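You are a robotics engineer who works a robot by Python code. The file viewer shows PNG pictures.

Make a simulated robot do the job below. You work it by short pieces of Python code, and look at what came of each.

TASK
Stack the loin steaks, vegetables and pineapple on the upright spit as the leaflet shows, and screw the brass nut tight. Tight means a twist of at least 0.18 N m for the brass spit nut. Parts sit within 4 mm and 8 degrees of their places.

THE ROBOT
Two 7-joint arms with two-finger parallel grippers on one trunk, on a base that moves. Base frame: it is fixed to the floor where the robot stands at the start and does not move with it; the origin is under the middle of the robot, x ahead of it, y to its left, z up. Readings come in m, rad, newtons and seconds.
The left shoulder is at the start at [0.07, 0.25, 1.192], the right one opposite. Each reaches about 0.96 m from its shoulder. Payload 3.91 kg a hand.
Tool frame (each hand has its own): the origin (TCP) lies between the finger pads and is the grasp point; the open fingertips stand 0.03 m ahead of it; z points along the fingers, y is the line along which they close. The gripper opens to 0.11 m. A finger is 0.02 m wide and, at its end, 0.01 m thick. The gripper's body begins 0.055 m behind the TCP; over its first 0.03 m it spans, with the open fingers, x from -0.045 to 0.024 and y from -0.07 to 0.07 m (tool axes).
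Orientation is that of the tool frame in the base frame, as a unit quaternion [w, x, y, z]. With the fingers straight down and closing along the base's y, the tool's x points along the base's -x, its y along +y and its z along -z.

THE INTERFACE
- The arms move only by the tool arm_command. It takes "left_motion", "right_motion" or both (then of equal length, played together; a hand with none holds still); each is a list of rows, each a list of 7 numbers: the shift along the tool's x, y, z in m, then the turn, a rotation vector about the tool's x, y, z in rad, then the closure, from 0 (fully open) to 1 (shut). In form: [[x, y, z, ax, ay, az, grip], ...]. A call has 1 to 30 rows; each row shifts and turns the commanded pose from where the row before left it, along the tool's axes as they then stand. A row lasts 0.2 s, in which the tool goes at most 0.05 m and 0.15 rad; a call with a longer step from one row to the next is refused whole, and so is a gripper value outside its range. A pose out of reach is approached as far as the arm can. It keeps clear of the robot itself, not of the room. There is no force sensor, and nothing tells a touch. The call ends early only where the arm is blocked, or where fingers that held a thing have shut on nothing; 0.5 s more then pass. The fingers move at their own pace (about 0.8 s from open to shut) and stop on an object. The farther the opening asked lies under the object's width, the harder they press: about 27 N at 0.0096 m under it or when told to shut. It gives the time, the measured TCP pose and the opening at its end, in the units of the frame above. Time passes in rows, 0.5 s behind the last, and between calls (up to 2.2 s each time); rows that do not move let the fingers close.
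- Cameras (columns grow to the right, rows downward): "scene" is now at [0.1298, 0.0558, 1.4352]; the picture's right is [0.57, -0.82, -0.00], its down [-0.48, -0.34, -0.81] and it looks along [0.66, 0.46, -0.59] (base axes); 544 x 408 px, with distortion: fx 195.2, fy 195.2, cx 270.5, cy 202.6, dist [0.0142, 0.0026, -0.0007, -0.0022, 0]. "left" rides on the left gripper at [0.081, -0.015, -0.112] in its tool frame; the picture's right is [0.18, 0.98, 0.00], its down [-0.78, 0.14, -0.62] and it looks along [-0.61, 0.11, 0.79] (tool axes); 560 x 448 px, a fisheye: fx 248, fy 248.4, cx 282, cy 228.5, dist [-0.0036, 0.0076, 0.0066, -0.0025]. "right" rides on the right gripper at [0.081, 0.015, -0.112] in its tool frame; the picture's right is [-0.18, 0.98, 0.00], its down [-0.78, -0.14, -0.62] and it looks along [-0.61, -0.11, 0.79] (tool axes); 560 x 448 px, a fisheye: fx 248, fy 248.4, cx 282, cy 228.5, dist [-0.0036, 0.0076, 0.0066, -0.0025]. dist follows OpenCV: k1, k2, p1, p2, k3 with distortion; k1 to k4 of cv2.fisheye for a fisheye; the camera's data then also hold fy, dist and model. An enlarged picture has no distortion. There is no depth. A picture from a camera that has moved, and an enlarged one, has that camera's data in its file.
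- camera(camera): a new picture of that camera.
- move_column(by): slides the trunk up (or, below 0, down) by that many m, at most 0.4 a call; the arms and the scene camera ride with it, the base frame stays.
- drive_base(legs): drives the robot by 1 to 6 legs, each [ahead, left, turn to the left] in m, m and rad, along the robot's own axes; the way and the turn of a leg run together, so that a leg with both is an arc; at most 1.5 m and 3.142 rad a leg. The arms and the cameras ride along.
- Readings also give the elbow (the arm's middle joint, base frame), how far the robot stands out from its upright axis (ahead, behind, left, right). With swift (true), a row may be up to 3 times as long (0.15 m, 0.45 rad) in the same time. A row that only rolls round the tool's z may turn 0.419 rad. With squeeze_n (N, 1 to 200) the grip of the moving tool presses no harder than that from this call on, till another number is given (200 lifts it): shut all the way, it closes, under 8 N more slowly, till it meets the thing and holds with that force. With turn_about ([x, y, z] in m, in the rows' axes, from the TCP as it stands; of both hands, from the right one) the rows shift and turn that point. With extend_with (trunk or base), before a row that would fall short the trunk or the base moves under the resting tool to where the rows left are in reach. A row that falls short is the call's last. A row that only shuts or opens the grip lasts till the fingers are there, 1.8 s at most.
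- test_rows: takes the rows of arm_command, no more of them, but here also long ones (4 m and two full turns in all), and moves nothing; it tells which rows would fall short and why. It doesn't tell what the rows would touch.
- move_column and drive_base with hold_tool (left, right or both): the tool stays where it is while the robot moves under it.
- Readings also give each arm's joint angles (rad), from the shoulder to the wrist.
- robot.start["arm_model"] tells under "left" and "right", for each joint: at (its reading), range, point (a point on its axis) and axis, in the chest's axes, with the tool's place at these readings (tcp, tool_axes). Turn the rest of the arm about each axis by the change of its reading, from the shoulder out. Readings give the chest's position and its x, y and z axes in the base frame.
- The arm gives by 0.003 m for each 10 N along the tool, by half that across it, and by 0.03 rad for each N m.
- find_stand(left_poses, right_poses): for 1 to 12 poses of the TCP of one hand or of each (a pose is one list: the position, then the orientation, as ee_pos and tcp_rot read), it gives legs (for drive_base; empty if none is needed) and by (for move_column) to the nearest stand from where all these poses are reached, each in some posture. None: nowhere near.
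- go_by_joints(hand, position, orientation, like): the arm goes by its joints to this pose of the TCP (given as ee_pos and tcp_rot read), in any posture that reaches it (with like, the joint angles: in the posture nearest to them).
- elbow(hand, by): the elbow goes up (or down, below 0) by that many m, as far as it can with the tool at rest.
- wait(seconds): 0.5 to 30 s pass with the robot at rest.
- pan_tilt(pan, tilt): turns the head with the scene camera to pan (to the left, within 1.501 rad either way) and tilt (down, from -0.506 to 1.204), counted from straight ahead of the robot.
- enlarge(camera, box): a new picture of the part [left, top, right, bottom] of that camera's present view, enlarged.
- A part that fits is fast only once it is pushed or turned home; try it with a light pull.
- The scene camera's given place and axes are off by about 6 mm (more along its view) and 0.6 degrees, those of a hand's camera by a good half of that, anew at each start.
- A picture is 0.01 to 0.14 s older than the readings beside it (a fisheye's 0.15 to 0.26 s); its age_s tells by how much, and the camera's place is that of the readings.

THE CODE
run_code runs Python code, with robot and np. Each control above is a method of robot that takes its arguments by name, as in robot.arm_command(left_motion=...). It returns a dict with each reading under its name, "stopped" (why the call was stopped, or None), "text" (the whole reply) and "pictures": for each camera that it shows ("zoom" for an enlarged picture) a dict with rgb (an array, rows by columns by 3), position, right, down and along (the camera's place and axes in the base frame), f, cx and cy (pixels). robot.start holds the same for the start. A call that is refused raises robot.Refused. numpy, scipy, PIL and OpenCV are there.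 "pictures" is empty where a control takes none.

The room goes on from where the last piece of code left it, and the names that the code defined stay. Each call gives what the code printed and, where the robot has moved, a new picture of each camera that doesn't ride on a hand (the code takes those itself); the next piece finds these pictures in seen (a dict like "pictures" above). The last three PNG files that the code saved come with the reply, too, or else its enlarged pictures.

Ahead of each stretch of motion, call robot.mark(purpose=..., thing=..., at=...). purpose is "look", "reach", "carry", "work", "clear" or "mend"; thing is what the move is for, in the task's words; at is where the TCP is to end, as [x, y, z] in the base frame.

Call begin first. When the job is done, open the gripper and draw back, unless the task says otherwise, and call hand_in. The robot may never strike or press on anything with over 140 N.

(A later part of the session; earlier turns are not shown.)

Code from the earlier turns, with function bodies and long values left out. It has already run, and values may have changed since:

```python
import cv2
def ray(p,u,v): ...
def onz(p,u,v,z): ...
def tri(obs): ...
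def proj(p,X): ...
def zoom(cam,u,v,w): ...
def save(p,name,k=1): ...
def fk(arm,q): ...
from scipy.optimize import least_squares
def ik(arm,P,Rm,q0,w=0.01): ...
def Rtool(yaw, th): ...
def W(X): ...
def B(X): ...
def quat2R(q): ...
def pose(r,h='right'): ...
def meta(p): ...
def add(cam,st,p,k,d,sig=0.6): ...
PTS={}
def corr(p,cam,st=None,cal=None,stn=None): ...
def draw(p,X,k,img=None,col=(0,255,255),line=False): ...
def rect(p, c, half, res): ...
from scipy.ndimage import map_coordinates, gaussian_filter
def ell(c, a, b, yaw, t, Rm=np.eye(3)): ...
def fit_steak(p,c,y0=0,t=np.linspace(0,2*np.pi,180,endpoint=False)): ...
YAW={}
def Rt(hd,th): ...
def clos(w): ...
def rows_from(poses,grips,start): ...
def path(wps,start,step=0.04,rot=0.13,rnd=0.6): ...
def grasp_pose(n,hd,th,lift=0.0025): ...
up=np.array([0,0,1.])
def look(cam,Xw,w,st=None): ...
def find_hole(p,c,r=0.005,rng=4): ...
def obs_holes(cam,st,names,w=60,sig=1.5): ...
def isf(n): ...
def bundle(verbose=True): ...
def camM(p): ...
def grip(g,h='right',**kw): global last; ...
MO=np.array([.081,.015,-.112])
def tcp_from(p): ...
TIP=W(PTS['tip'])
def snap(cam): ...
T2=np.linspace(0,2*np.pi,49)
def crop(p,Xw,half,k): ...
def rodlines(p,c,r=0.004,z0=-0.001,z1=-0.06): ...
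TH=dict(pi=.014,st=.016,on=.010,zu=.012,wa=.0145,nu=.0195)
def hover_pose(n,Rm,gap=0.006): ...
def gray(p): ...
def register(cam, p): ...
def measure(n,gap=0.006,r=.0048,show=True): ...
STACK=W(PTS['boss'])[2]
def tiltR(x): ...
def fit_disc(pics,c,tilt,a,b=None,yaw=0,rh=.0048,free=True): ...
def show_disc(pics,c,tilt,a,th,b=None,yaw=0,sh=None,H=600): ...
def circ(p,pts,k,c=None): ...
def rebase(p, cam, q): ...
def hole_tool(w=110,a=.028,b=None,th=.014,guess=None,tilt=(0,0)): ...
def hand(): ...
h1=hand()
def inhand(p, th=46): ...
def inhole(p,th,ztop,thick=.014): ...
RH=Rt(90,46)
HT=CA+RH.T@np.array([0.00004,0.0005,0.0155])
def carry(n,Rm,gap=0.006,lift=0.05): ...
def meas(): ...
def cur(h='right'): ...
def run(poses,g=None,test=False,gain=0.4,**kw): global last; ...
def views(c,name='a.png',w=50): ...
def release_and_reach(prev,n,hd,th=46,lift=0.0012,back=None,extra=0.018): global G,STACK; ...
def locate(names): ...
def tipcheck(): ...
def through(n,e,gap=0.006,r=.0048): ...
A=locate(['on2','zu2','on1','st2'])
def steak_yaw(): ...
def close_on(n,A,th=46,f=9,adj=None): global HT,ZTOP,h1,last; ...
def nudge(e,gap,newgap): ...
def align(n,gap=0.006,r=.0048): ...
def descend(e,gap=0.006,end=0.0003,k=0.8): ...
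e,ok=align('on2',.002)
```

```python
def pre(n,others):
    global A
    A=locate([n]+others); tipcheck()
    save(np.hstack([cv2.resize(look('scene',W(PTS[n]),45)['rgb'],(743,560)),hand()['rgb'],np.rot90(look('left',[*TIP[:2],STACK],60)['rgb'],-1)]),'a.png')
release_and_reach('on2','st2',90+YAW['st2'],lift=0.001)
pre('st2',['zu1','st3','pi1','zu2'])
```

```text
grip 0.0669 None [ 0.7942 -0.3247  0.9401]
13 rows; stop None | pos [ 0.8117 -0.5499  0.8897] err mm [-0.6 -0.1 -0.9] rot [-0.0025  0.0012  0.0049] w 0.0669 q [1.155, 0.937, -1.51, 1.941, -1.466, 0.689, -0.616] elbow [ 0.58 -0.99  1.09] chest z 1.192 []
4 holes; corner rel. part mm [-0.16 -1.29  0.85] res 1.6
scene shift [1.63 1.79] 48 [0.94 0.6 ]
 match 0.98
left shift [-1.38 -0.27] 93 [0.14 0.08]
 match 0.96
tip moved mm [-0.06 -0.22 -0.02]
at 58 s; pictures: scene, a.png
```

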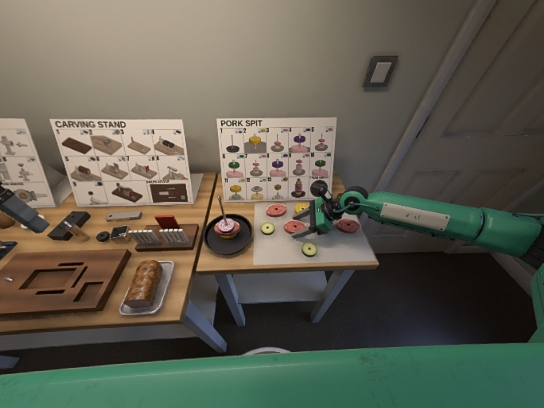

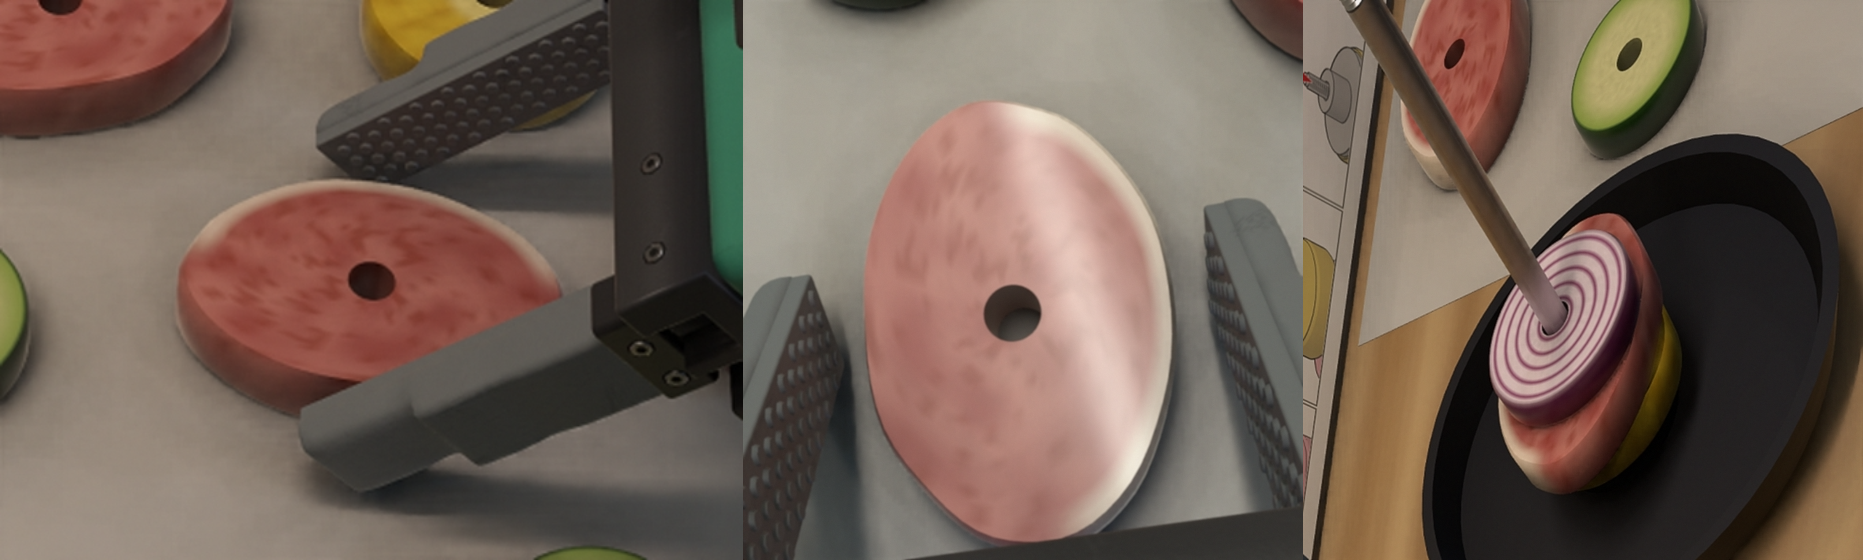

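```python
def carry(n,Rm,gap=0.005,lift=0.05):
    Hp=hover_pose(n,Rm,gap); P0,R0=cur()
    d=P0-Hp[0]; d[2]=0; L=np.linalg.norm(d); d/=L
    wps=([(P0+up*lift,R0)] if lift else [])+[(Hp[0]+d*min(0.07,L)+up*0.03,Rm),(Hp[0]+d*0.010+up*0.021,Rm)]
    ps=path(wps,(P0,R0),step=0.036); return ps+[(Hp[0]+d*.002+up*0.013,Rm),(Hp[0]+up*0.005,Rm),Hp,Hp,Hp]
def take(n,label,f=9,adj=None,th=46,hd=90):
    global e,ok,RP
    close_on(n,A,th=th,f=f,adj=adj); yw=0
    if n[:2]=='st':
        x,_=fit_steak(inhand(h1,th),Rt(90,th)@HT); print('steak in hand',x); yw=x[2]
    RP=Rt(hd-yw,th)
    robot.mark(purpose='carry',thing=label,at=B(hover_pose(n,RP,STACK-TIP[2])[0]).tolist())
    run(carry(n,RP)); print(inhole(hand(),th,ZTOP)); e,ok=align(n,.005)
def put(n,th=46):
    run(descend(e,.005),gain=0.2); print(inhole(hand(),th,ZTOP)); views([*TIP[:2],STACK+0.012])
take('st2','second loin steak')
if ok and np.linalg.norm(e[:2])<.0016: put('st2')
```

```text
grip 0.0518 None [ 0.8111 -0.55    0.8895]
in hand (array([-0.46,  0.31, 14.98]), np.float64(4.78), np.float64(0.92))
steak in hand [ 0.0927 -0.1036 -0.3737 38.5055 25.4763]
16 rows; stop None | pos [ 0.7949 -0.3245  1.0847] err mm [ 0.5  0.8 -0.5] rot [ 0.0046  0.0034 -0.0027] w 0.0517 q [1.518, 0.431, -1.44, 1.864, -1.457, 0.89, -0.176] elbow [ 0.72 -0.82  1.17] chest z 1.1916 []
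(array([-0.51,  0.59, 14.98]), np.float64(4.61), np.float64(0.92))
by readings [ 0.51  0.89 -0.47]
left shift [-2.14 -0.36] 41 [0.16 0.1 ]
left r,q 4.65 0.83
through the hole: hole - tip mm [0.45 0.99] 107 0.06
scene shift [4.22 1.56] 19 [0.45 0.11]
hole - aim mm [0.43 0.72 0.24] worst res 0.7 scene q 0.69
13 rows; stop None | pos [ 0.7949 -0.3246  0.9515] err mm [0.9 1.  1.2] rot [ 0.0035 -0.0011 -0.001 ] w 0.0517 q [1.328, 0.433, -1.567, 1.827, -1.628, 0.738, -0.251] elbow [ 0.71 -0.82  1.1 ] chest z 1.1932 []
(array([-0.47,  0.21, 14.98]), np.float64(4.84), np.float64(0.64))
at 66 s; pictures: scene, b.png, a.png
```

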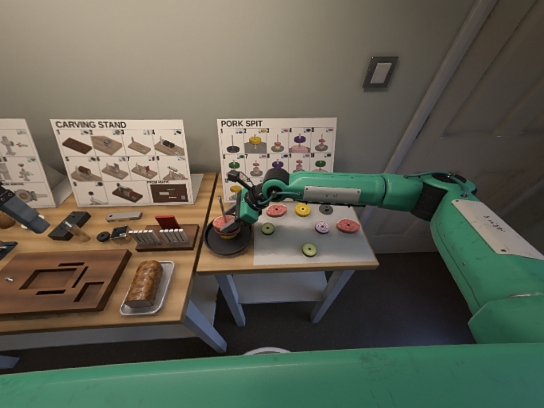

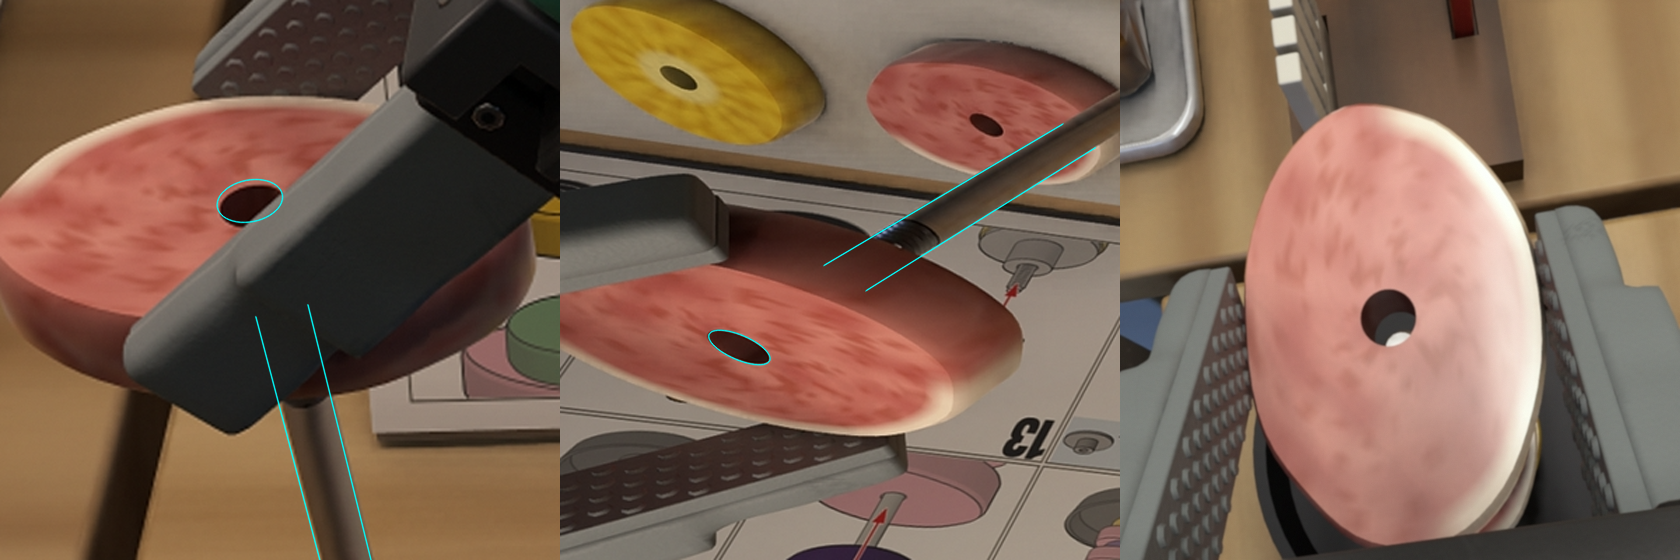

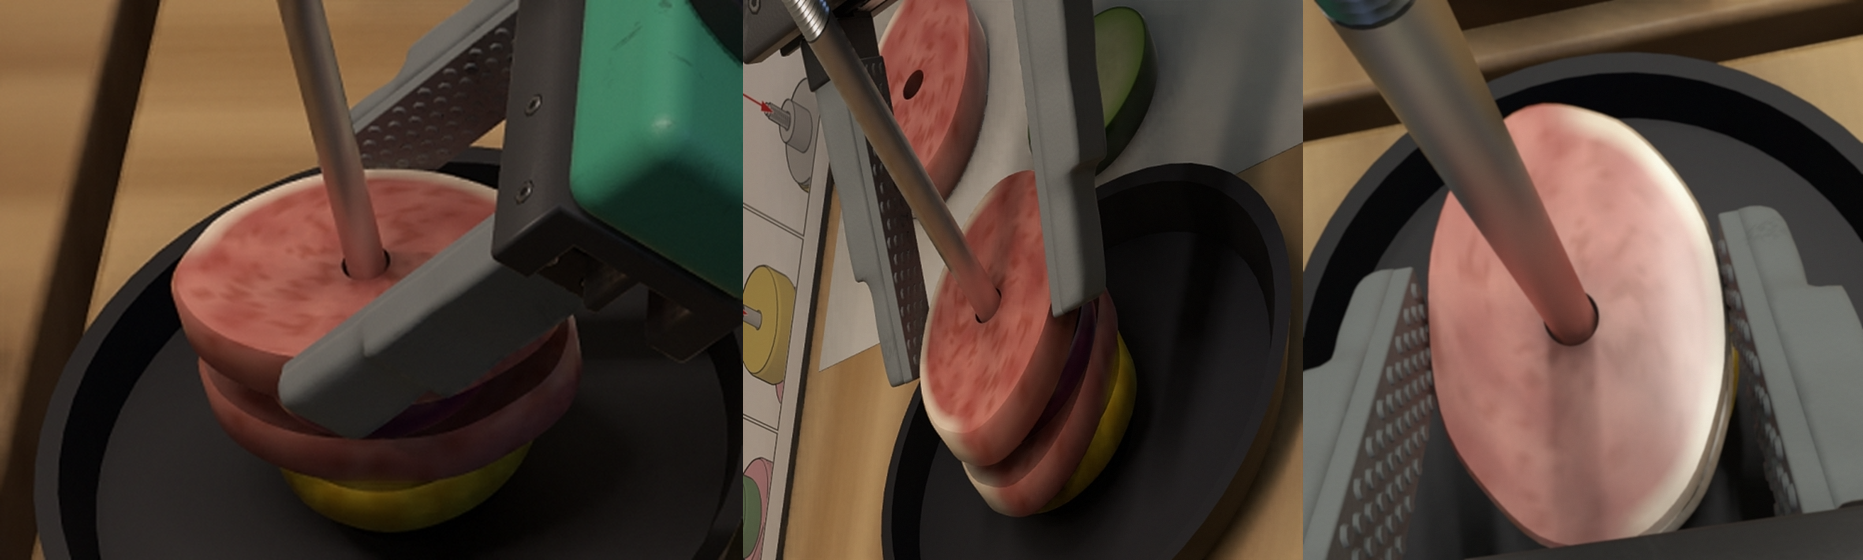

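```python
release_and_reach('st2','zu2',90,lift=0.0008)
pre('zu2',['zu1','st3','on1','pi1']); p,x=steak_yaw()
```

```text
grip 0.0684 None [ 0.7946 -0.3248  0.9497]
14 rows; stop None | pos [ 0.7289 -0.5856  0.8904] err mm [ 0.5 -1.3  0. ] rot [-0.0035  0.0005  0.0011] w 0.0657 q [1.136, 1.107, -1.552, 2.115, -1.363, 0.714, -0.831] elbow [ 0.53 -1.03  1.11] chest z 1.191 []
4 holes; corner rel. part mm [-0.12 -0.48  1.36] res 2.1
scene shift [1.27 1.82] 49 [0.88 0.34]
 match 0.99
left shift [-0.53 -0.12] 99 [0.12 0.08]
 match 0.98
tip moved mm [-0.   -0.18 -0.06]
scene shift [1.28 1.79] 49 [0.87 0.33]
steak on spit [ 0.8068  0.5587  2.5681 38.9987 26.7856] -8.655748990871762
at 70 s; pictures: scene, a.png
```

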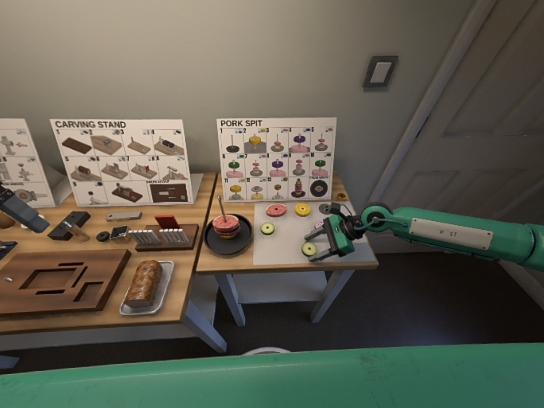

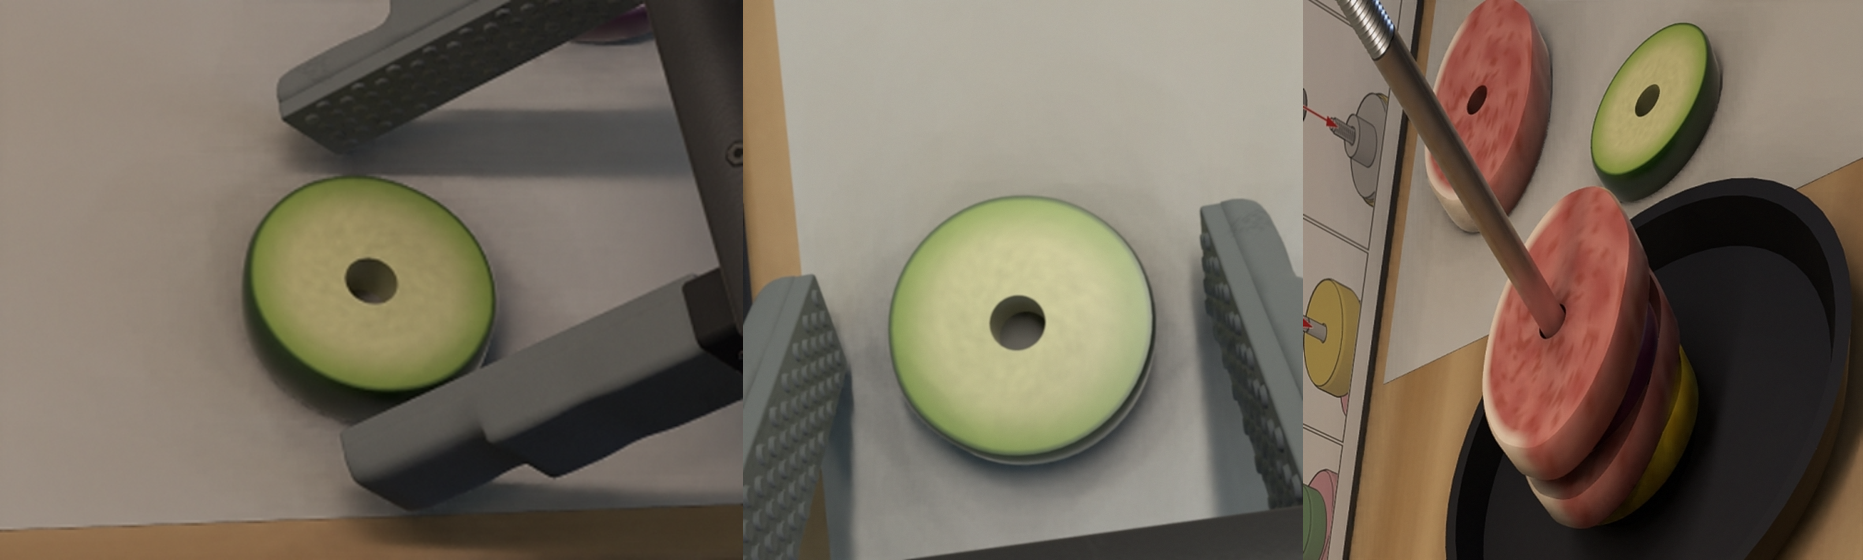

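```python
def topview(p,z,name='c.png'):
    t=rect(p,[*TIP[:2],z],0.06,0.0002); cv2.line(t,(0,300),(600,300),(0,255,255),1)
    cv2.ellipse(t,(300,300),(192,130),0,0,360,(0,255,255),1); save(t,name)
topview(p,STACK)
take('zu2','first zucchini slice',f=8,adj=np.array([0,.0004,-.0007]))
if ok and np.linalg.norm(e[:2])<.0016: put('zu2')
```

```text
grip 0.0463 None
in hand (array([-0.2 ,  0.09, 11.11]), np.float64(4.77), np.float64(0.89))
17 rows; stop None | pos [ 0.7936 -0.3254  1.0849] err mm [-0.4 -0.3 -0.2] rot [-0.0011  0.0016  0.    ] w 0.0459 q [1.543, 0.433, -1.466, 1.868, -1.445, 0.873, -0.173] elbow [ 0.72 -0.82  1.19] chest z 1.1909 []
(array([-0.21,  0.27, 11.11]), np.float64(4.67), np.float64(0.71))
by readings [-0.47 -0.36 -0.26]
left shift [-2.32 -0.43] 48 [0.3  0.19]
left r,q 4.7 0.83
through the hole: hole - tip mm [-0.56 -1.05] 628 0.71
scene shift [3.98 1.75] 26 [0.29 0.06]
hole - aim mm [-0.16 -0.69 -0.43] worst res 2.3 scene q 0.32
12 rows; stop None | pos [ 0.7948 -0.3245  0.9688] err mm [1.  0.2 1.9] rot [0.0008 0.0004 0.0016] w 0.0459 q [1.379, 0.431, -1.583, 1.838, -1.602, 0.737, -0.227] elbow [ 0.71 -0.82  1.12] chest z 1.1922 []
(array([-0.16, -0.41, 11.11]), np.float64(5.0), np.float64(0.39))
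at 78 s; pictures: scene, c.png, b.png, a.png
```

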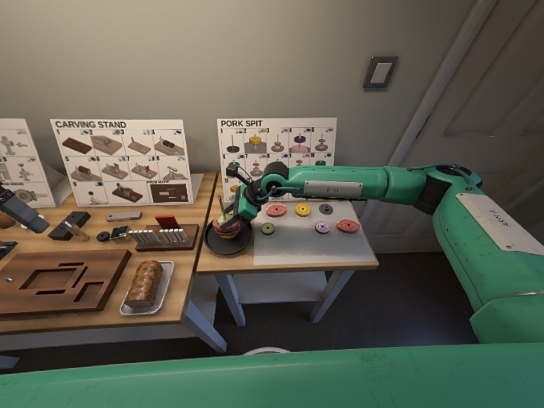

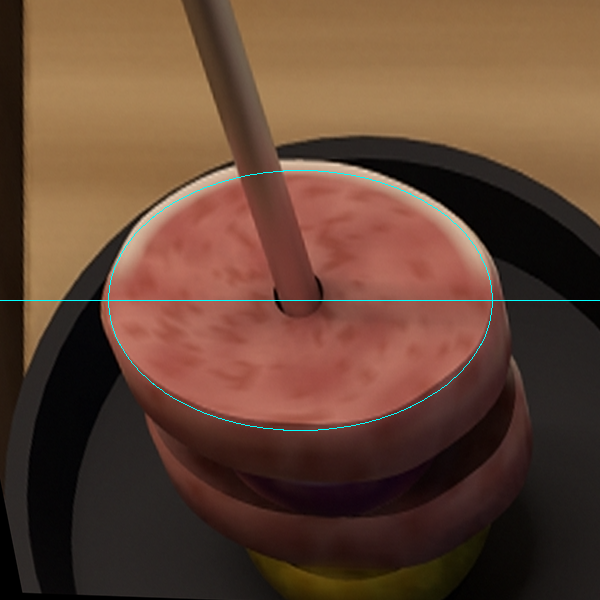

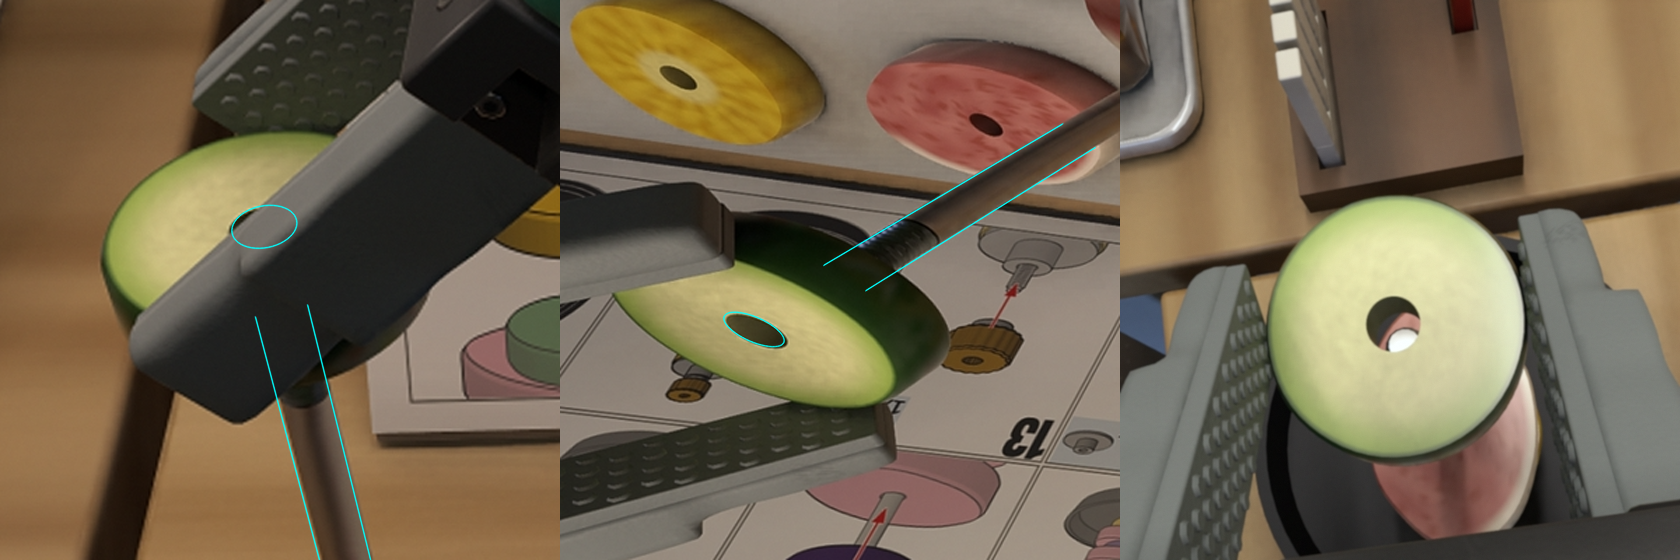

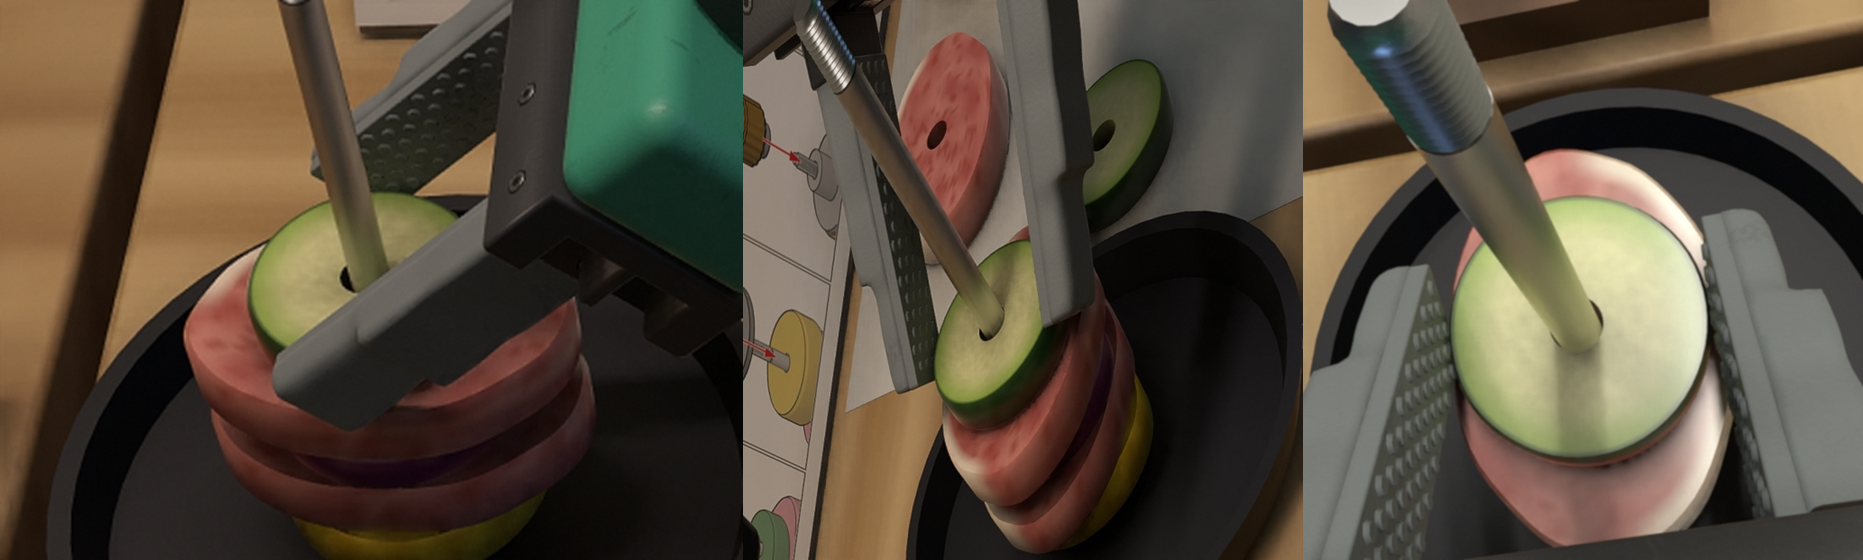

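```python
def through(n,e,gap=0.006,r=.0048):
    full=robot.camera(camera='right')['pictures']['right']; tp,tr=tcp_from(full); cp=W(tp+tr@HT)
    pc=corr(look('right',cp,60),'right'); c,r_,sc=find_hole(pc,cp,r,rng=2)
    zt=c[2]-TH[n[:2]]-gap-e[2]; g=gaussian_filter(np.asarray(pc['rgb']).astype(float).min(2),1)
    m=np.zeros(g.shape,'uint8'); cv2.fillPoly(m,[np.round(proj(pc,B(ell(c,r-.0007,r-.0007,0,T2)))).astype(np.int32)],1)
    hi=np.percentile(g[m>0],99.5); b=(g>0.75*hi).astype('uint8')
    ed=(cv2.dilate(b,np.ones((3,3)))-b)*m; vs,us=np.nonzero(ed)
    if len(us)<15 or hi<150: print('tip not seen'); return None
    P=np.array([W(onz(pc,u,v,zt))[:2] for u,v in zip(us,vs)])
    s=least_squares(lambda x:np.linalg.norm(P-c[:2]-x*1e-3,axis=1)*1e3-2.9,[0,0],loss='soft_l1',f_scale=.2)
    print('through the hole: hole - tip mm',(-s.x).round(2),len(us),np.abs(s.fun).mean().round(2))
    return -s.x*1e-3 if np.abs(s.fun).mean()<.3 else None
STACK+=0.0008
release_and_reach('zu2','st4',90+YAW['st4'],lift=0.001)
pre('st4',['on1','wash','pi1','zu1'])
```

```text
grip 0.063 None [ 0.7946 -0.3239  0.9668]
18 rows; stop None | pos [ 0.8132 -0.7352  0.8906] err mm [-0.5 -0.4 -0. ] rot [-0.0003 -0.0027  0.0016] w 0.0701 q [1.108, 1.241, -1.449, 1.792, -0.997, 0.887, -1.271] elbow [ 0.48 -1.05  1.13] chest z 1.1909 []
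5 holes; corner rel. part mm [-0.88 -1.33  1.06] res 4.4
scene shift [0.37 2.04] 52 [0.27 0.28]
 match 0.99
left shift [ 0.25 -0.07] 114 [0.05 0.05]
 match 0.97
tip moved mm [-0.   -0.07 -0.18]
at 82 s; pictures: scene, a.png
```

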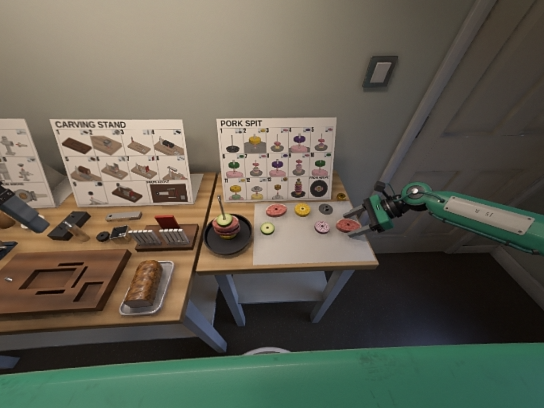

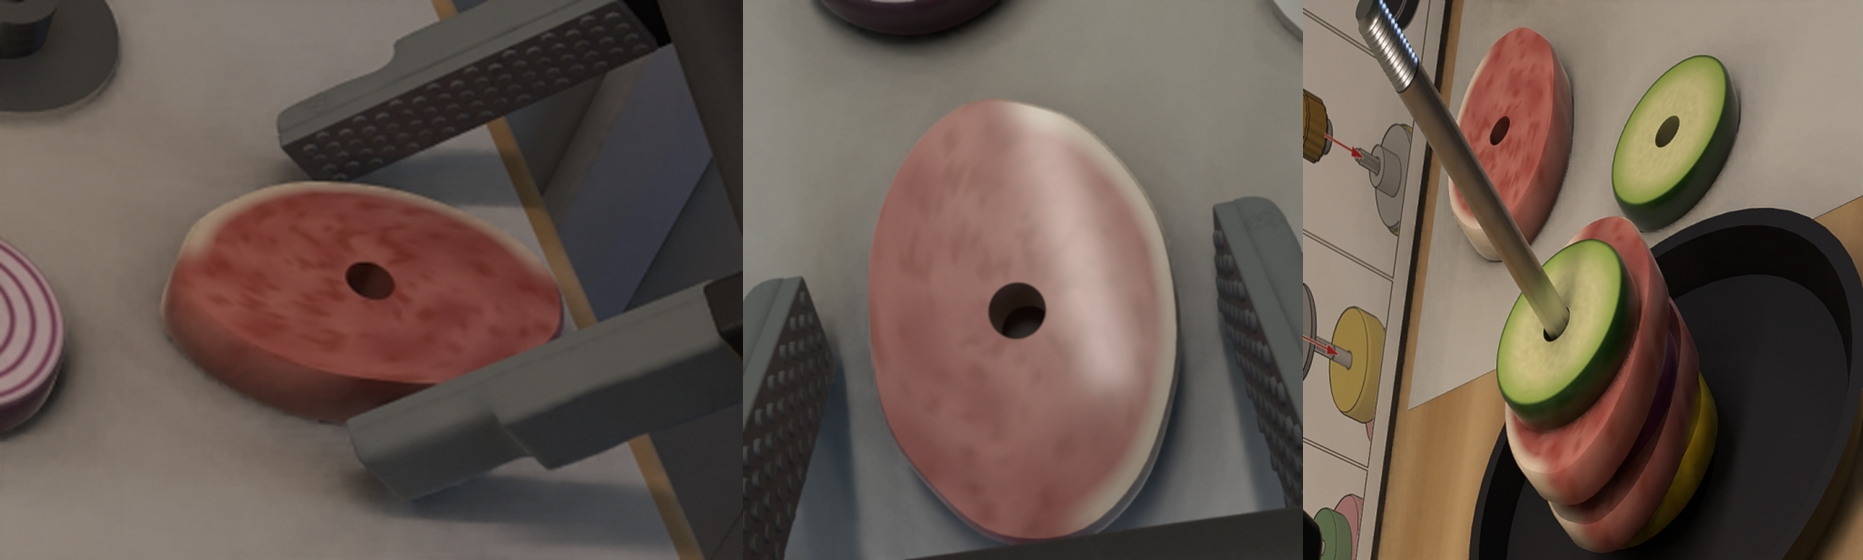

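```python
obs_holes('right',4,['st4','on1','wash','pi1','zu1','st3','nut'],w=50); NUTPIC=look('right',W(PTS['nut']),70); save(NUTPIC,'c.png')
take('st4','third loin steak')
if ok and np.linalg.norm(e[:2])<.0016: put('st4')
```

```text
st4 [0.52 0.69 0.  ] 4.81 1.09 2089.0
on1 [0.48 0.63 0.  ] 4.81 1.1 1953.8
wash [-0.08  1.04  0.  ] 4.81 0.97 1729.8
pi1 [0.25 0.96 0.  ] 4.83 1.1 1224.7
zu1 [ 1.16 -3.6   0.  ] 4.98 0.06 1129.2
st3 [ 4.15 -2.9   0.  ] 4.41 0.08 1263.2
nut [0.16 0.6  0.  ] 4.29 1.09 1233.0
grip 0.0518 None [ 0.8118 -0.7354  0.8908]
in hand (array([-0.38,  1.87, 14.83]), np.float64(4.73), np.float64(1.04))
steak in hand [ 0.0625 -0.2545  0.201  38.4211 25.3588]
20 rows; stop None | pos [ 0.7944 -0.326   1.0849] err mm [ 0.2  0.9 -0.5] rot [ 0.0027  0.0029 -0.0033] w 0.0516 q [1.576, 0.44, -1.499, 1.871, -1.424, 0.841, -0.166] elbow [ 0.72 -0.83  1.19] chest z 1.1891 []
(array([-0.4 ,  2.1 , 14.83]), np.float64(4.6), np.float64(0.88))
by readings [ 0.22  0.94 -0.45]
left shift [-1.92 -0.41] 41 [0.14 0.2 ]
left r,q 4.67 0.83
through the hole: hole - tip mm [0.39 1.03] 39 0.03
scene shift [ 1.26 -3.93] 18 [1.4  0.36]
hole - aim mm [ 0.32  0.9  -0.34] worst res 0.5 scene q 0.72
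11 rows; stop None | pos [ 0.7942 -0.3284  0.9807] err mm [ 0.4 -1.2  0.9] rot [ 0.0019 -0.0021 -0.0039] w 0.0514 q [1.424, 0.442, -1.604, 1.854, -1.574, 0.717, -0.209] elbow [ 0.72 -0.83  1.14] chest z 1.1916 []
(array([-0.35,  1.82, 14.83]), np.float64(4.82), np.float64(0.66))
at 90 s; pictures: scene, c.png, b.png, a.png
```

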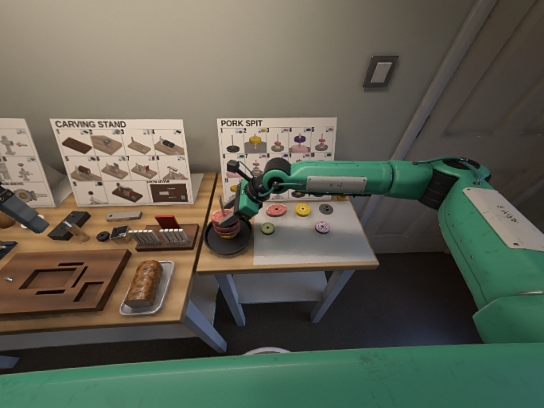

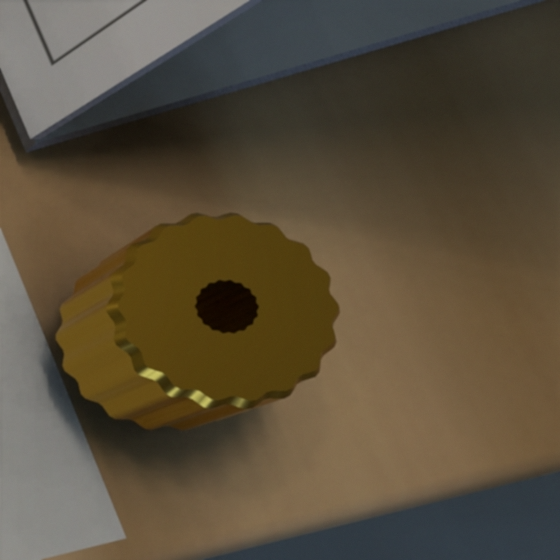

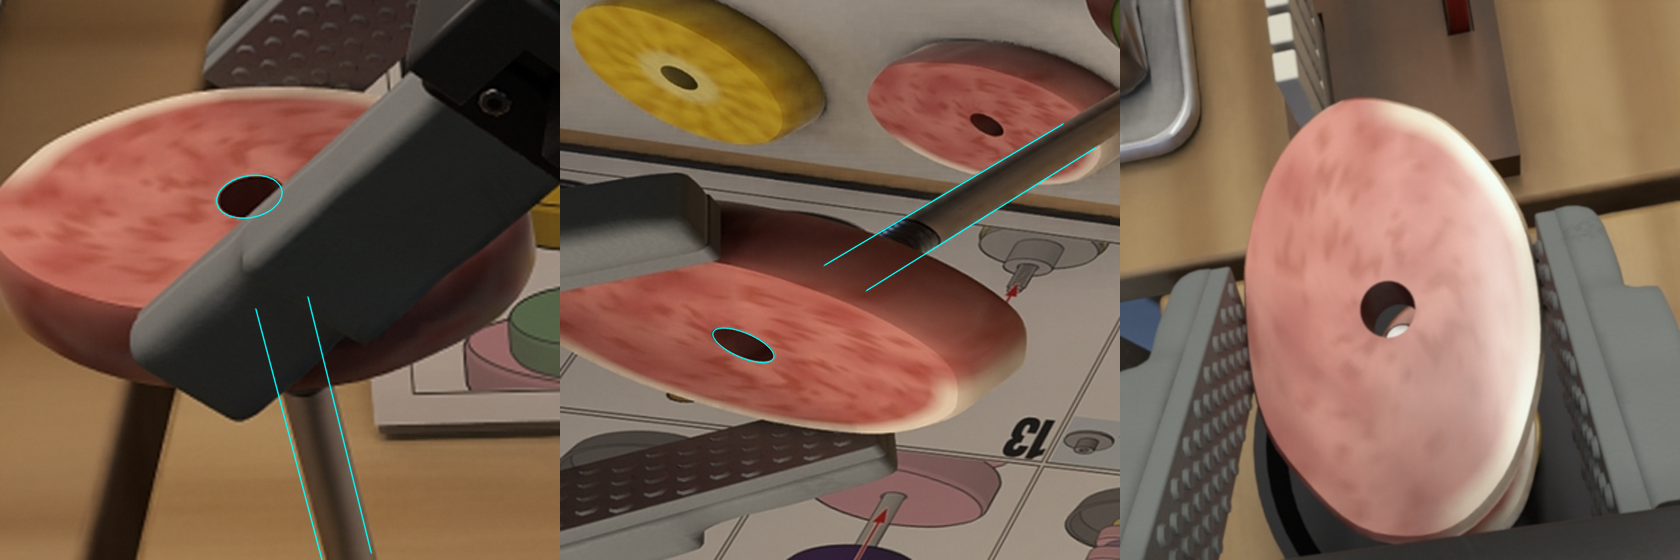

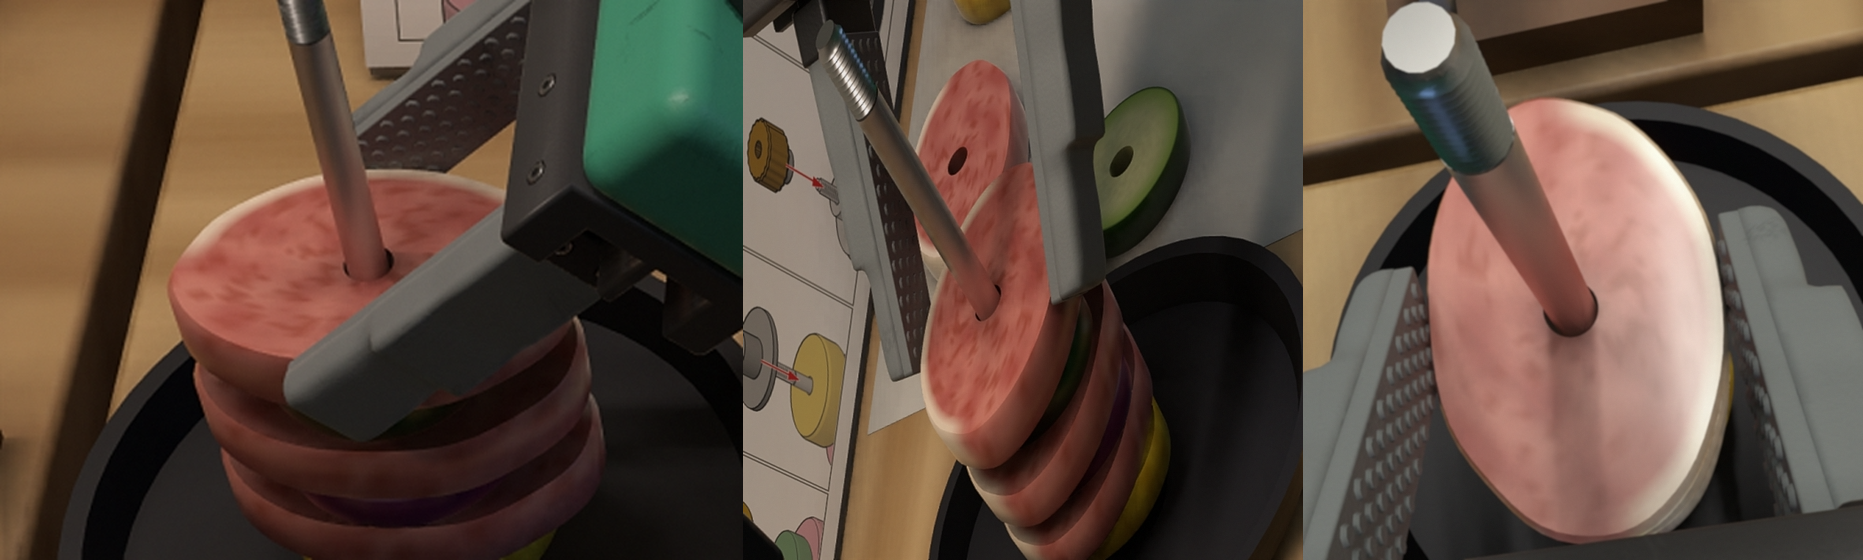

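```python
release_and_reach('st4','on1',90,lift=0.0005)
pre('on1',['pi1','zu1','st3']); p,x=steak_yaw(); topview(p,STACK)
```

```text
grip 0.0685 None [ 0.7933 -0.3262  0.979 ]
16 rows; stop None | pos [ 0.8149 -0.646   0.8894] err mm [ 0.2 -0.7 -0.7] rot [-0.0037  0.0003  0.0005] w 0.0685 q [1.154, 1.08, -1.482, 1.827, -1.105, 0.874, -1.14] elbow [ 0.54 -1.02  1.11] chest z 1.1913 []
4 holes; corner rel. part mm [ 0.35 -0.51  1.15] res 3.0
scene shift [0.8  0.99] 41 [0.74 0.54]
 match 0.98
left shift [-0.56 -0.01] 110 [0.06 0.07]
 match 0.99
tip moved mm [-0.04 -0.09 -0.01]
scene shift [0.8  0.99] 41 [0.73 0.54]
steak on spit [ 0.7547 -0.4521  0.1144 38.5756 26.3041] -7.709720631422018
at 95 s; pictures: scene, a.png, c.png
```

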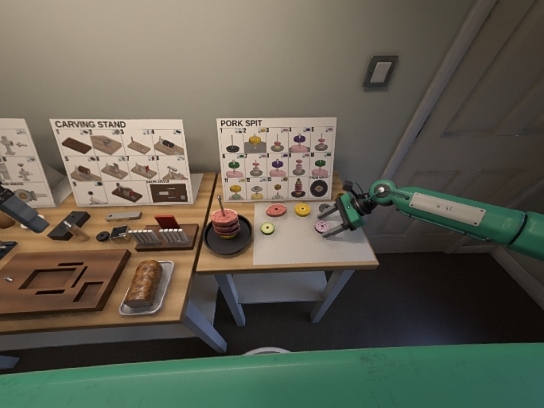

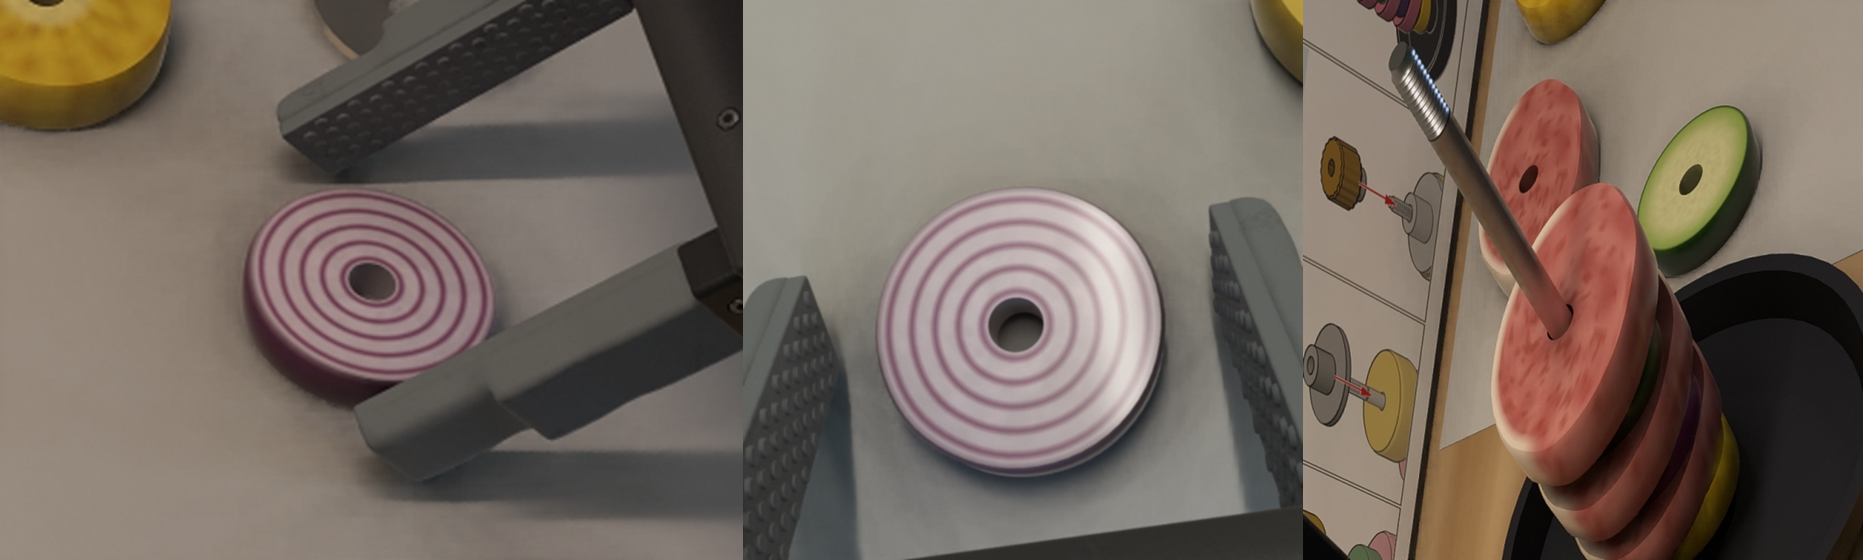

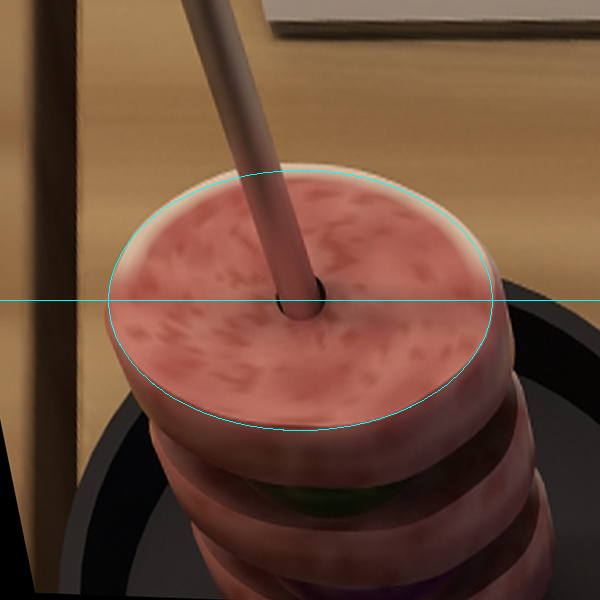

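```python
take('on1','second onion slice',f=8,adj=np.array([0,.0004,-.0006]))
if ok and np.linalg.norm(e[:2])<.0016: put('on1')
```

```text
grip 0.0502 None
in hand (array([-0.22, -0.06, 10.18]), np.float64(4.76), np.float64(0.88))
18 rows; stop None | pos [ 0.7939 -0.3245  1.0835] err mm [-0.2  0.5 -0.5] rot [-0.0001  0.004  -0.0001] w 0.0496 q [1.59, 0.435, -1.527, 1.864, -1.405, 0.819, -0.182] elbow [ 0.72 -0.83  1.2 ] chest z 1.1908 []
(array([-0.23,  0.18, 10.18]), np.float64(4.64), np.float64(0.65))
by readings [-0.3   0.48 -0.55]
left shift [-2.18 -0.28] 48 [0.19 0.1 ]
left r,q 4.63 0.72
through the hole: hole - tip mm [0.39 0.98] 99 0.04
scene shift [4.03 1.57] 23 [0.6  0.17]
hole - aim mm [0.4  0.72 0.27] worst res 0.8 scene q 0.17
11 rows; stop None | pos [ 0.7936 -0.3258  0.9954] err mm [ 0.1 -0.5  1.6] rot [ 0.004   0.0016 -0.0002] w 0.0496 q [1.471, 0.436, -1.621, 1.855, -1.527, 0.71, -0.215] elbow [ 0.72 -0.83  1.15] chest z 1.1912 []
(array([-0.14, -0.14, 10.18]), np.float64(4.77), np.float64(0.6))
at 102 s; pictures: scene, b.png, a.png
```

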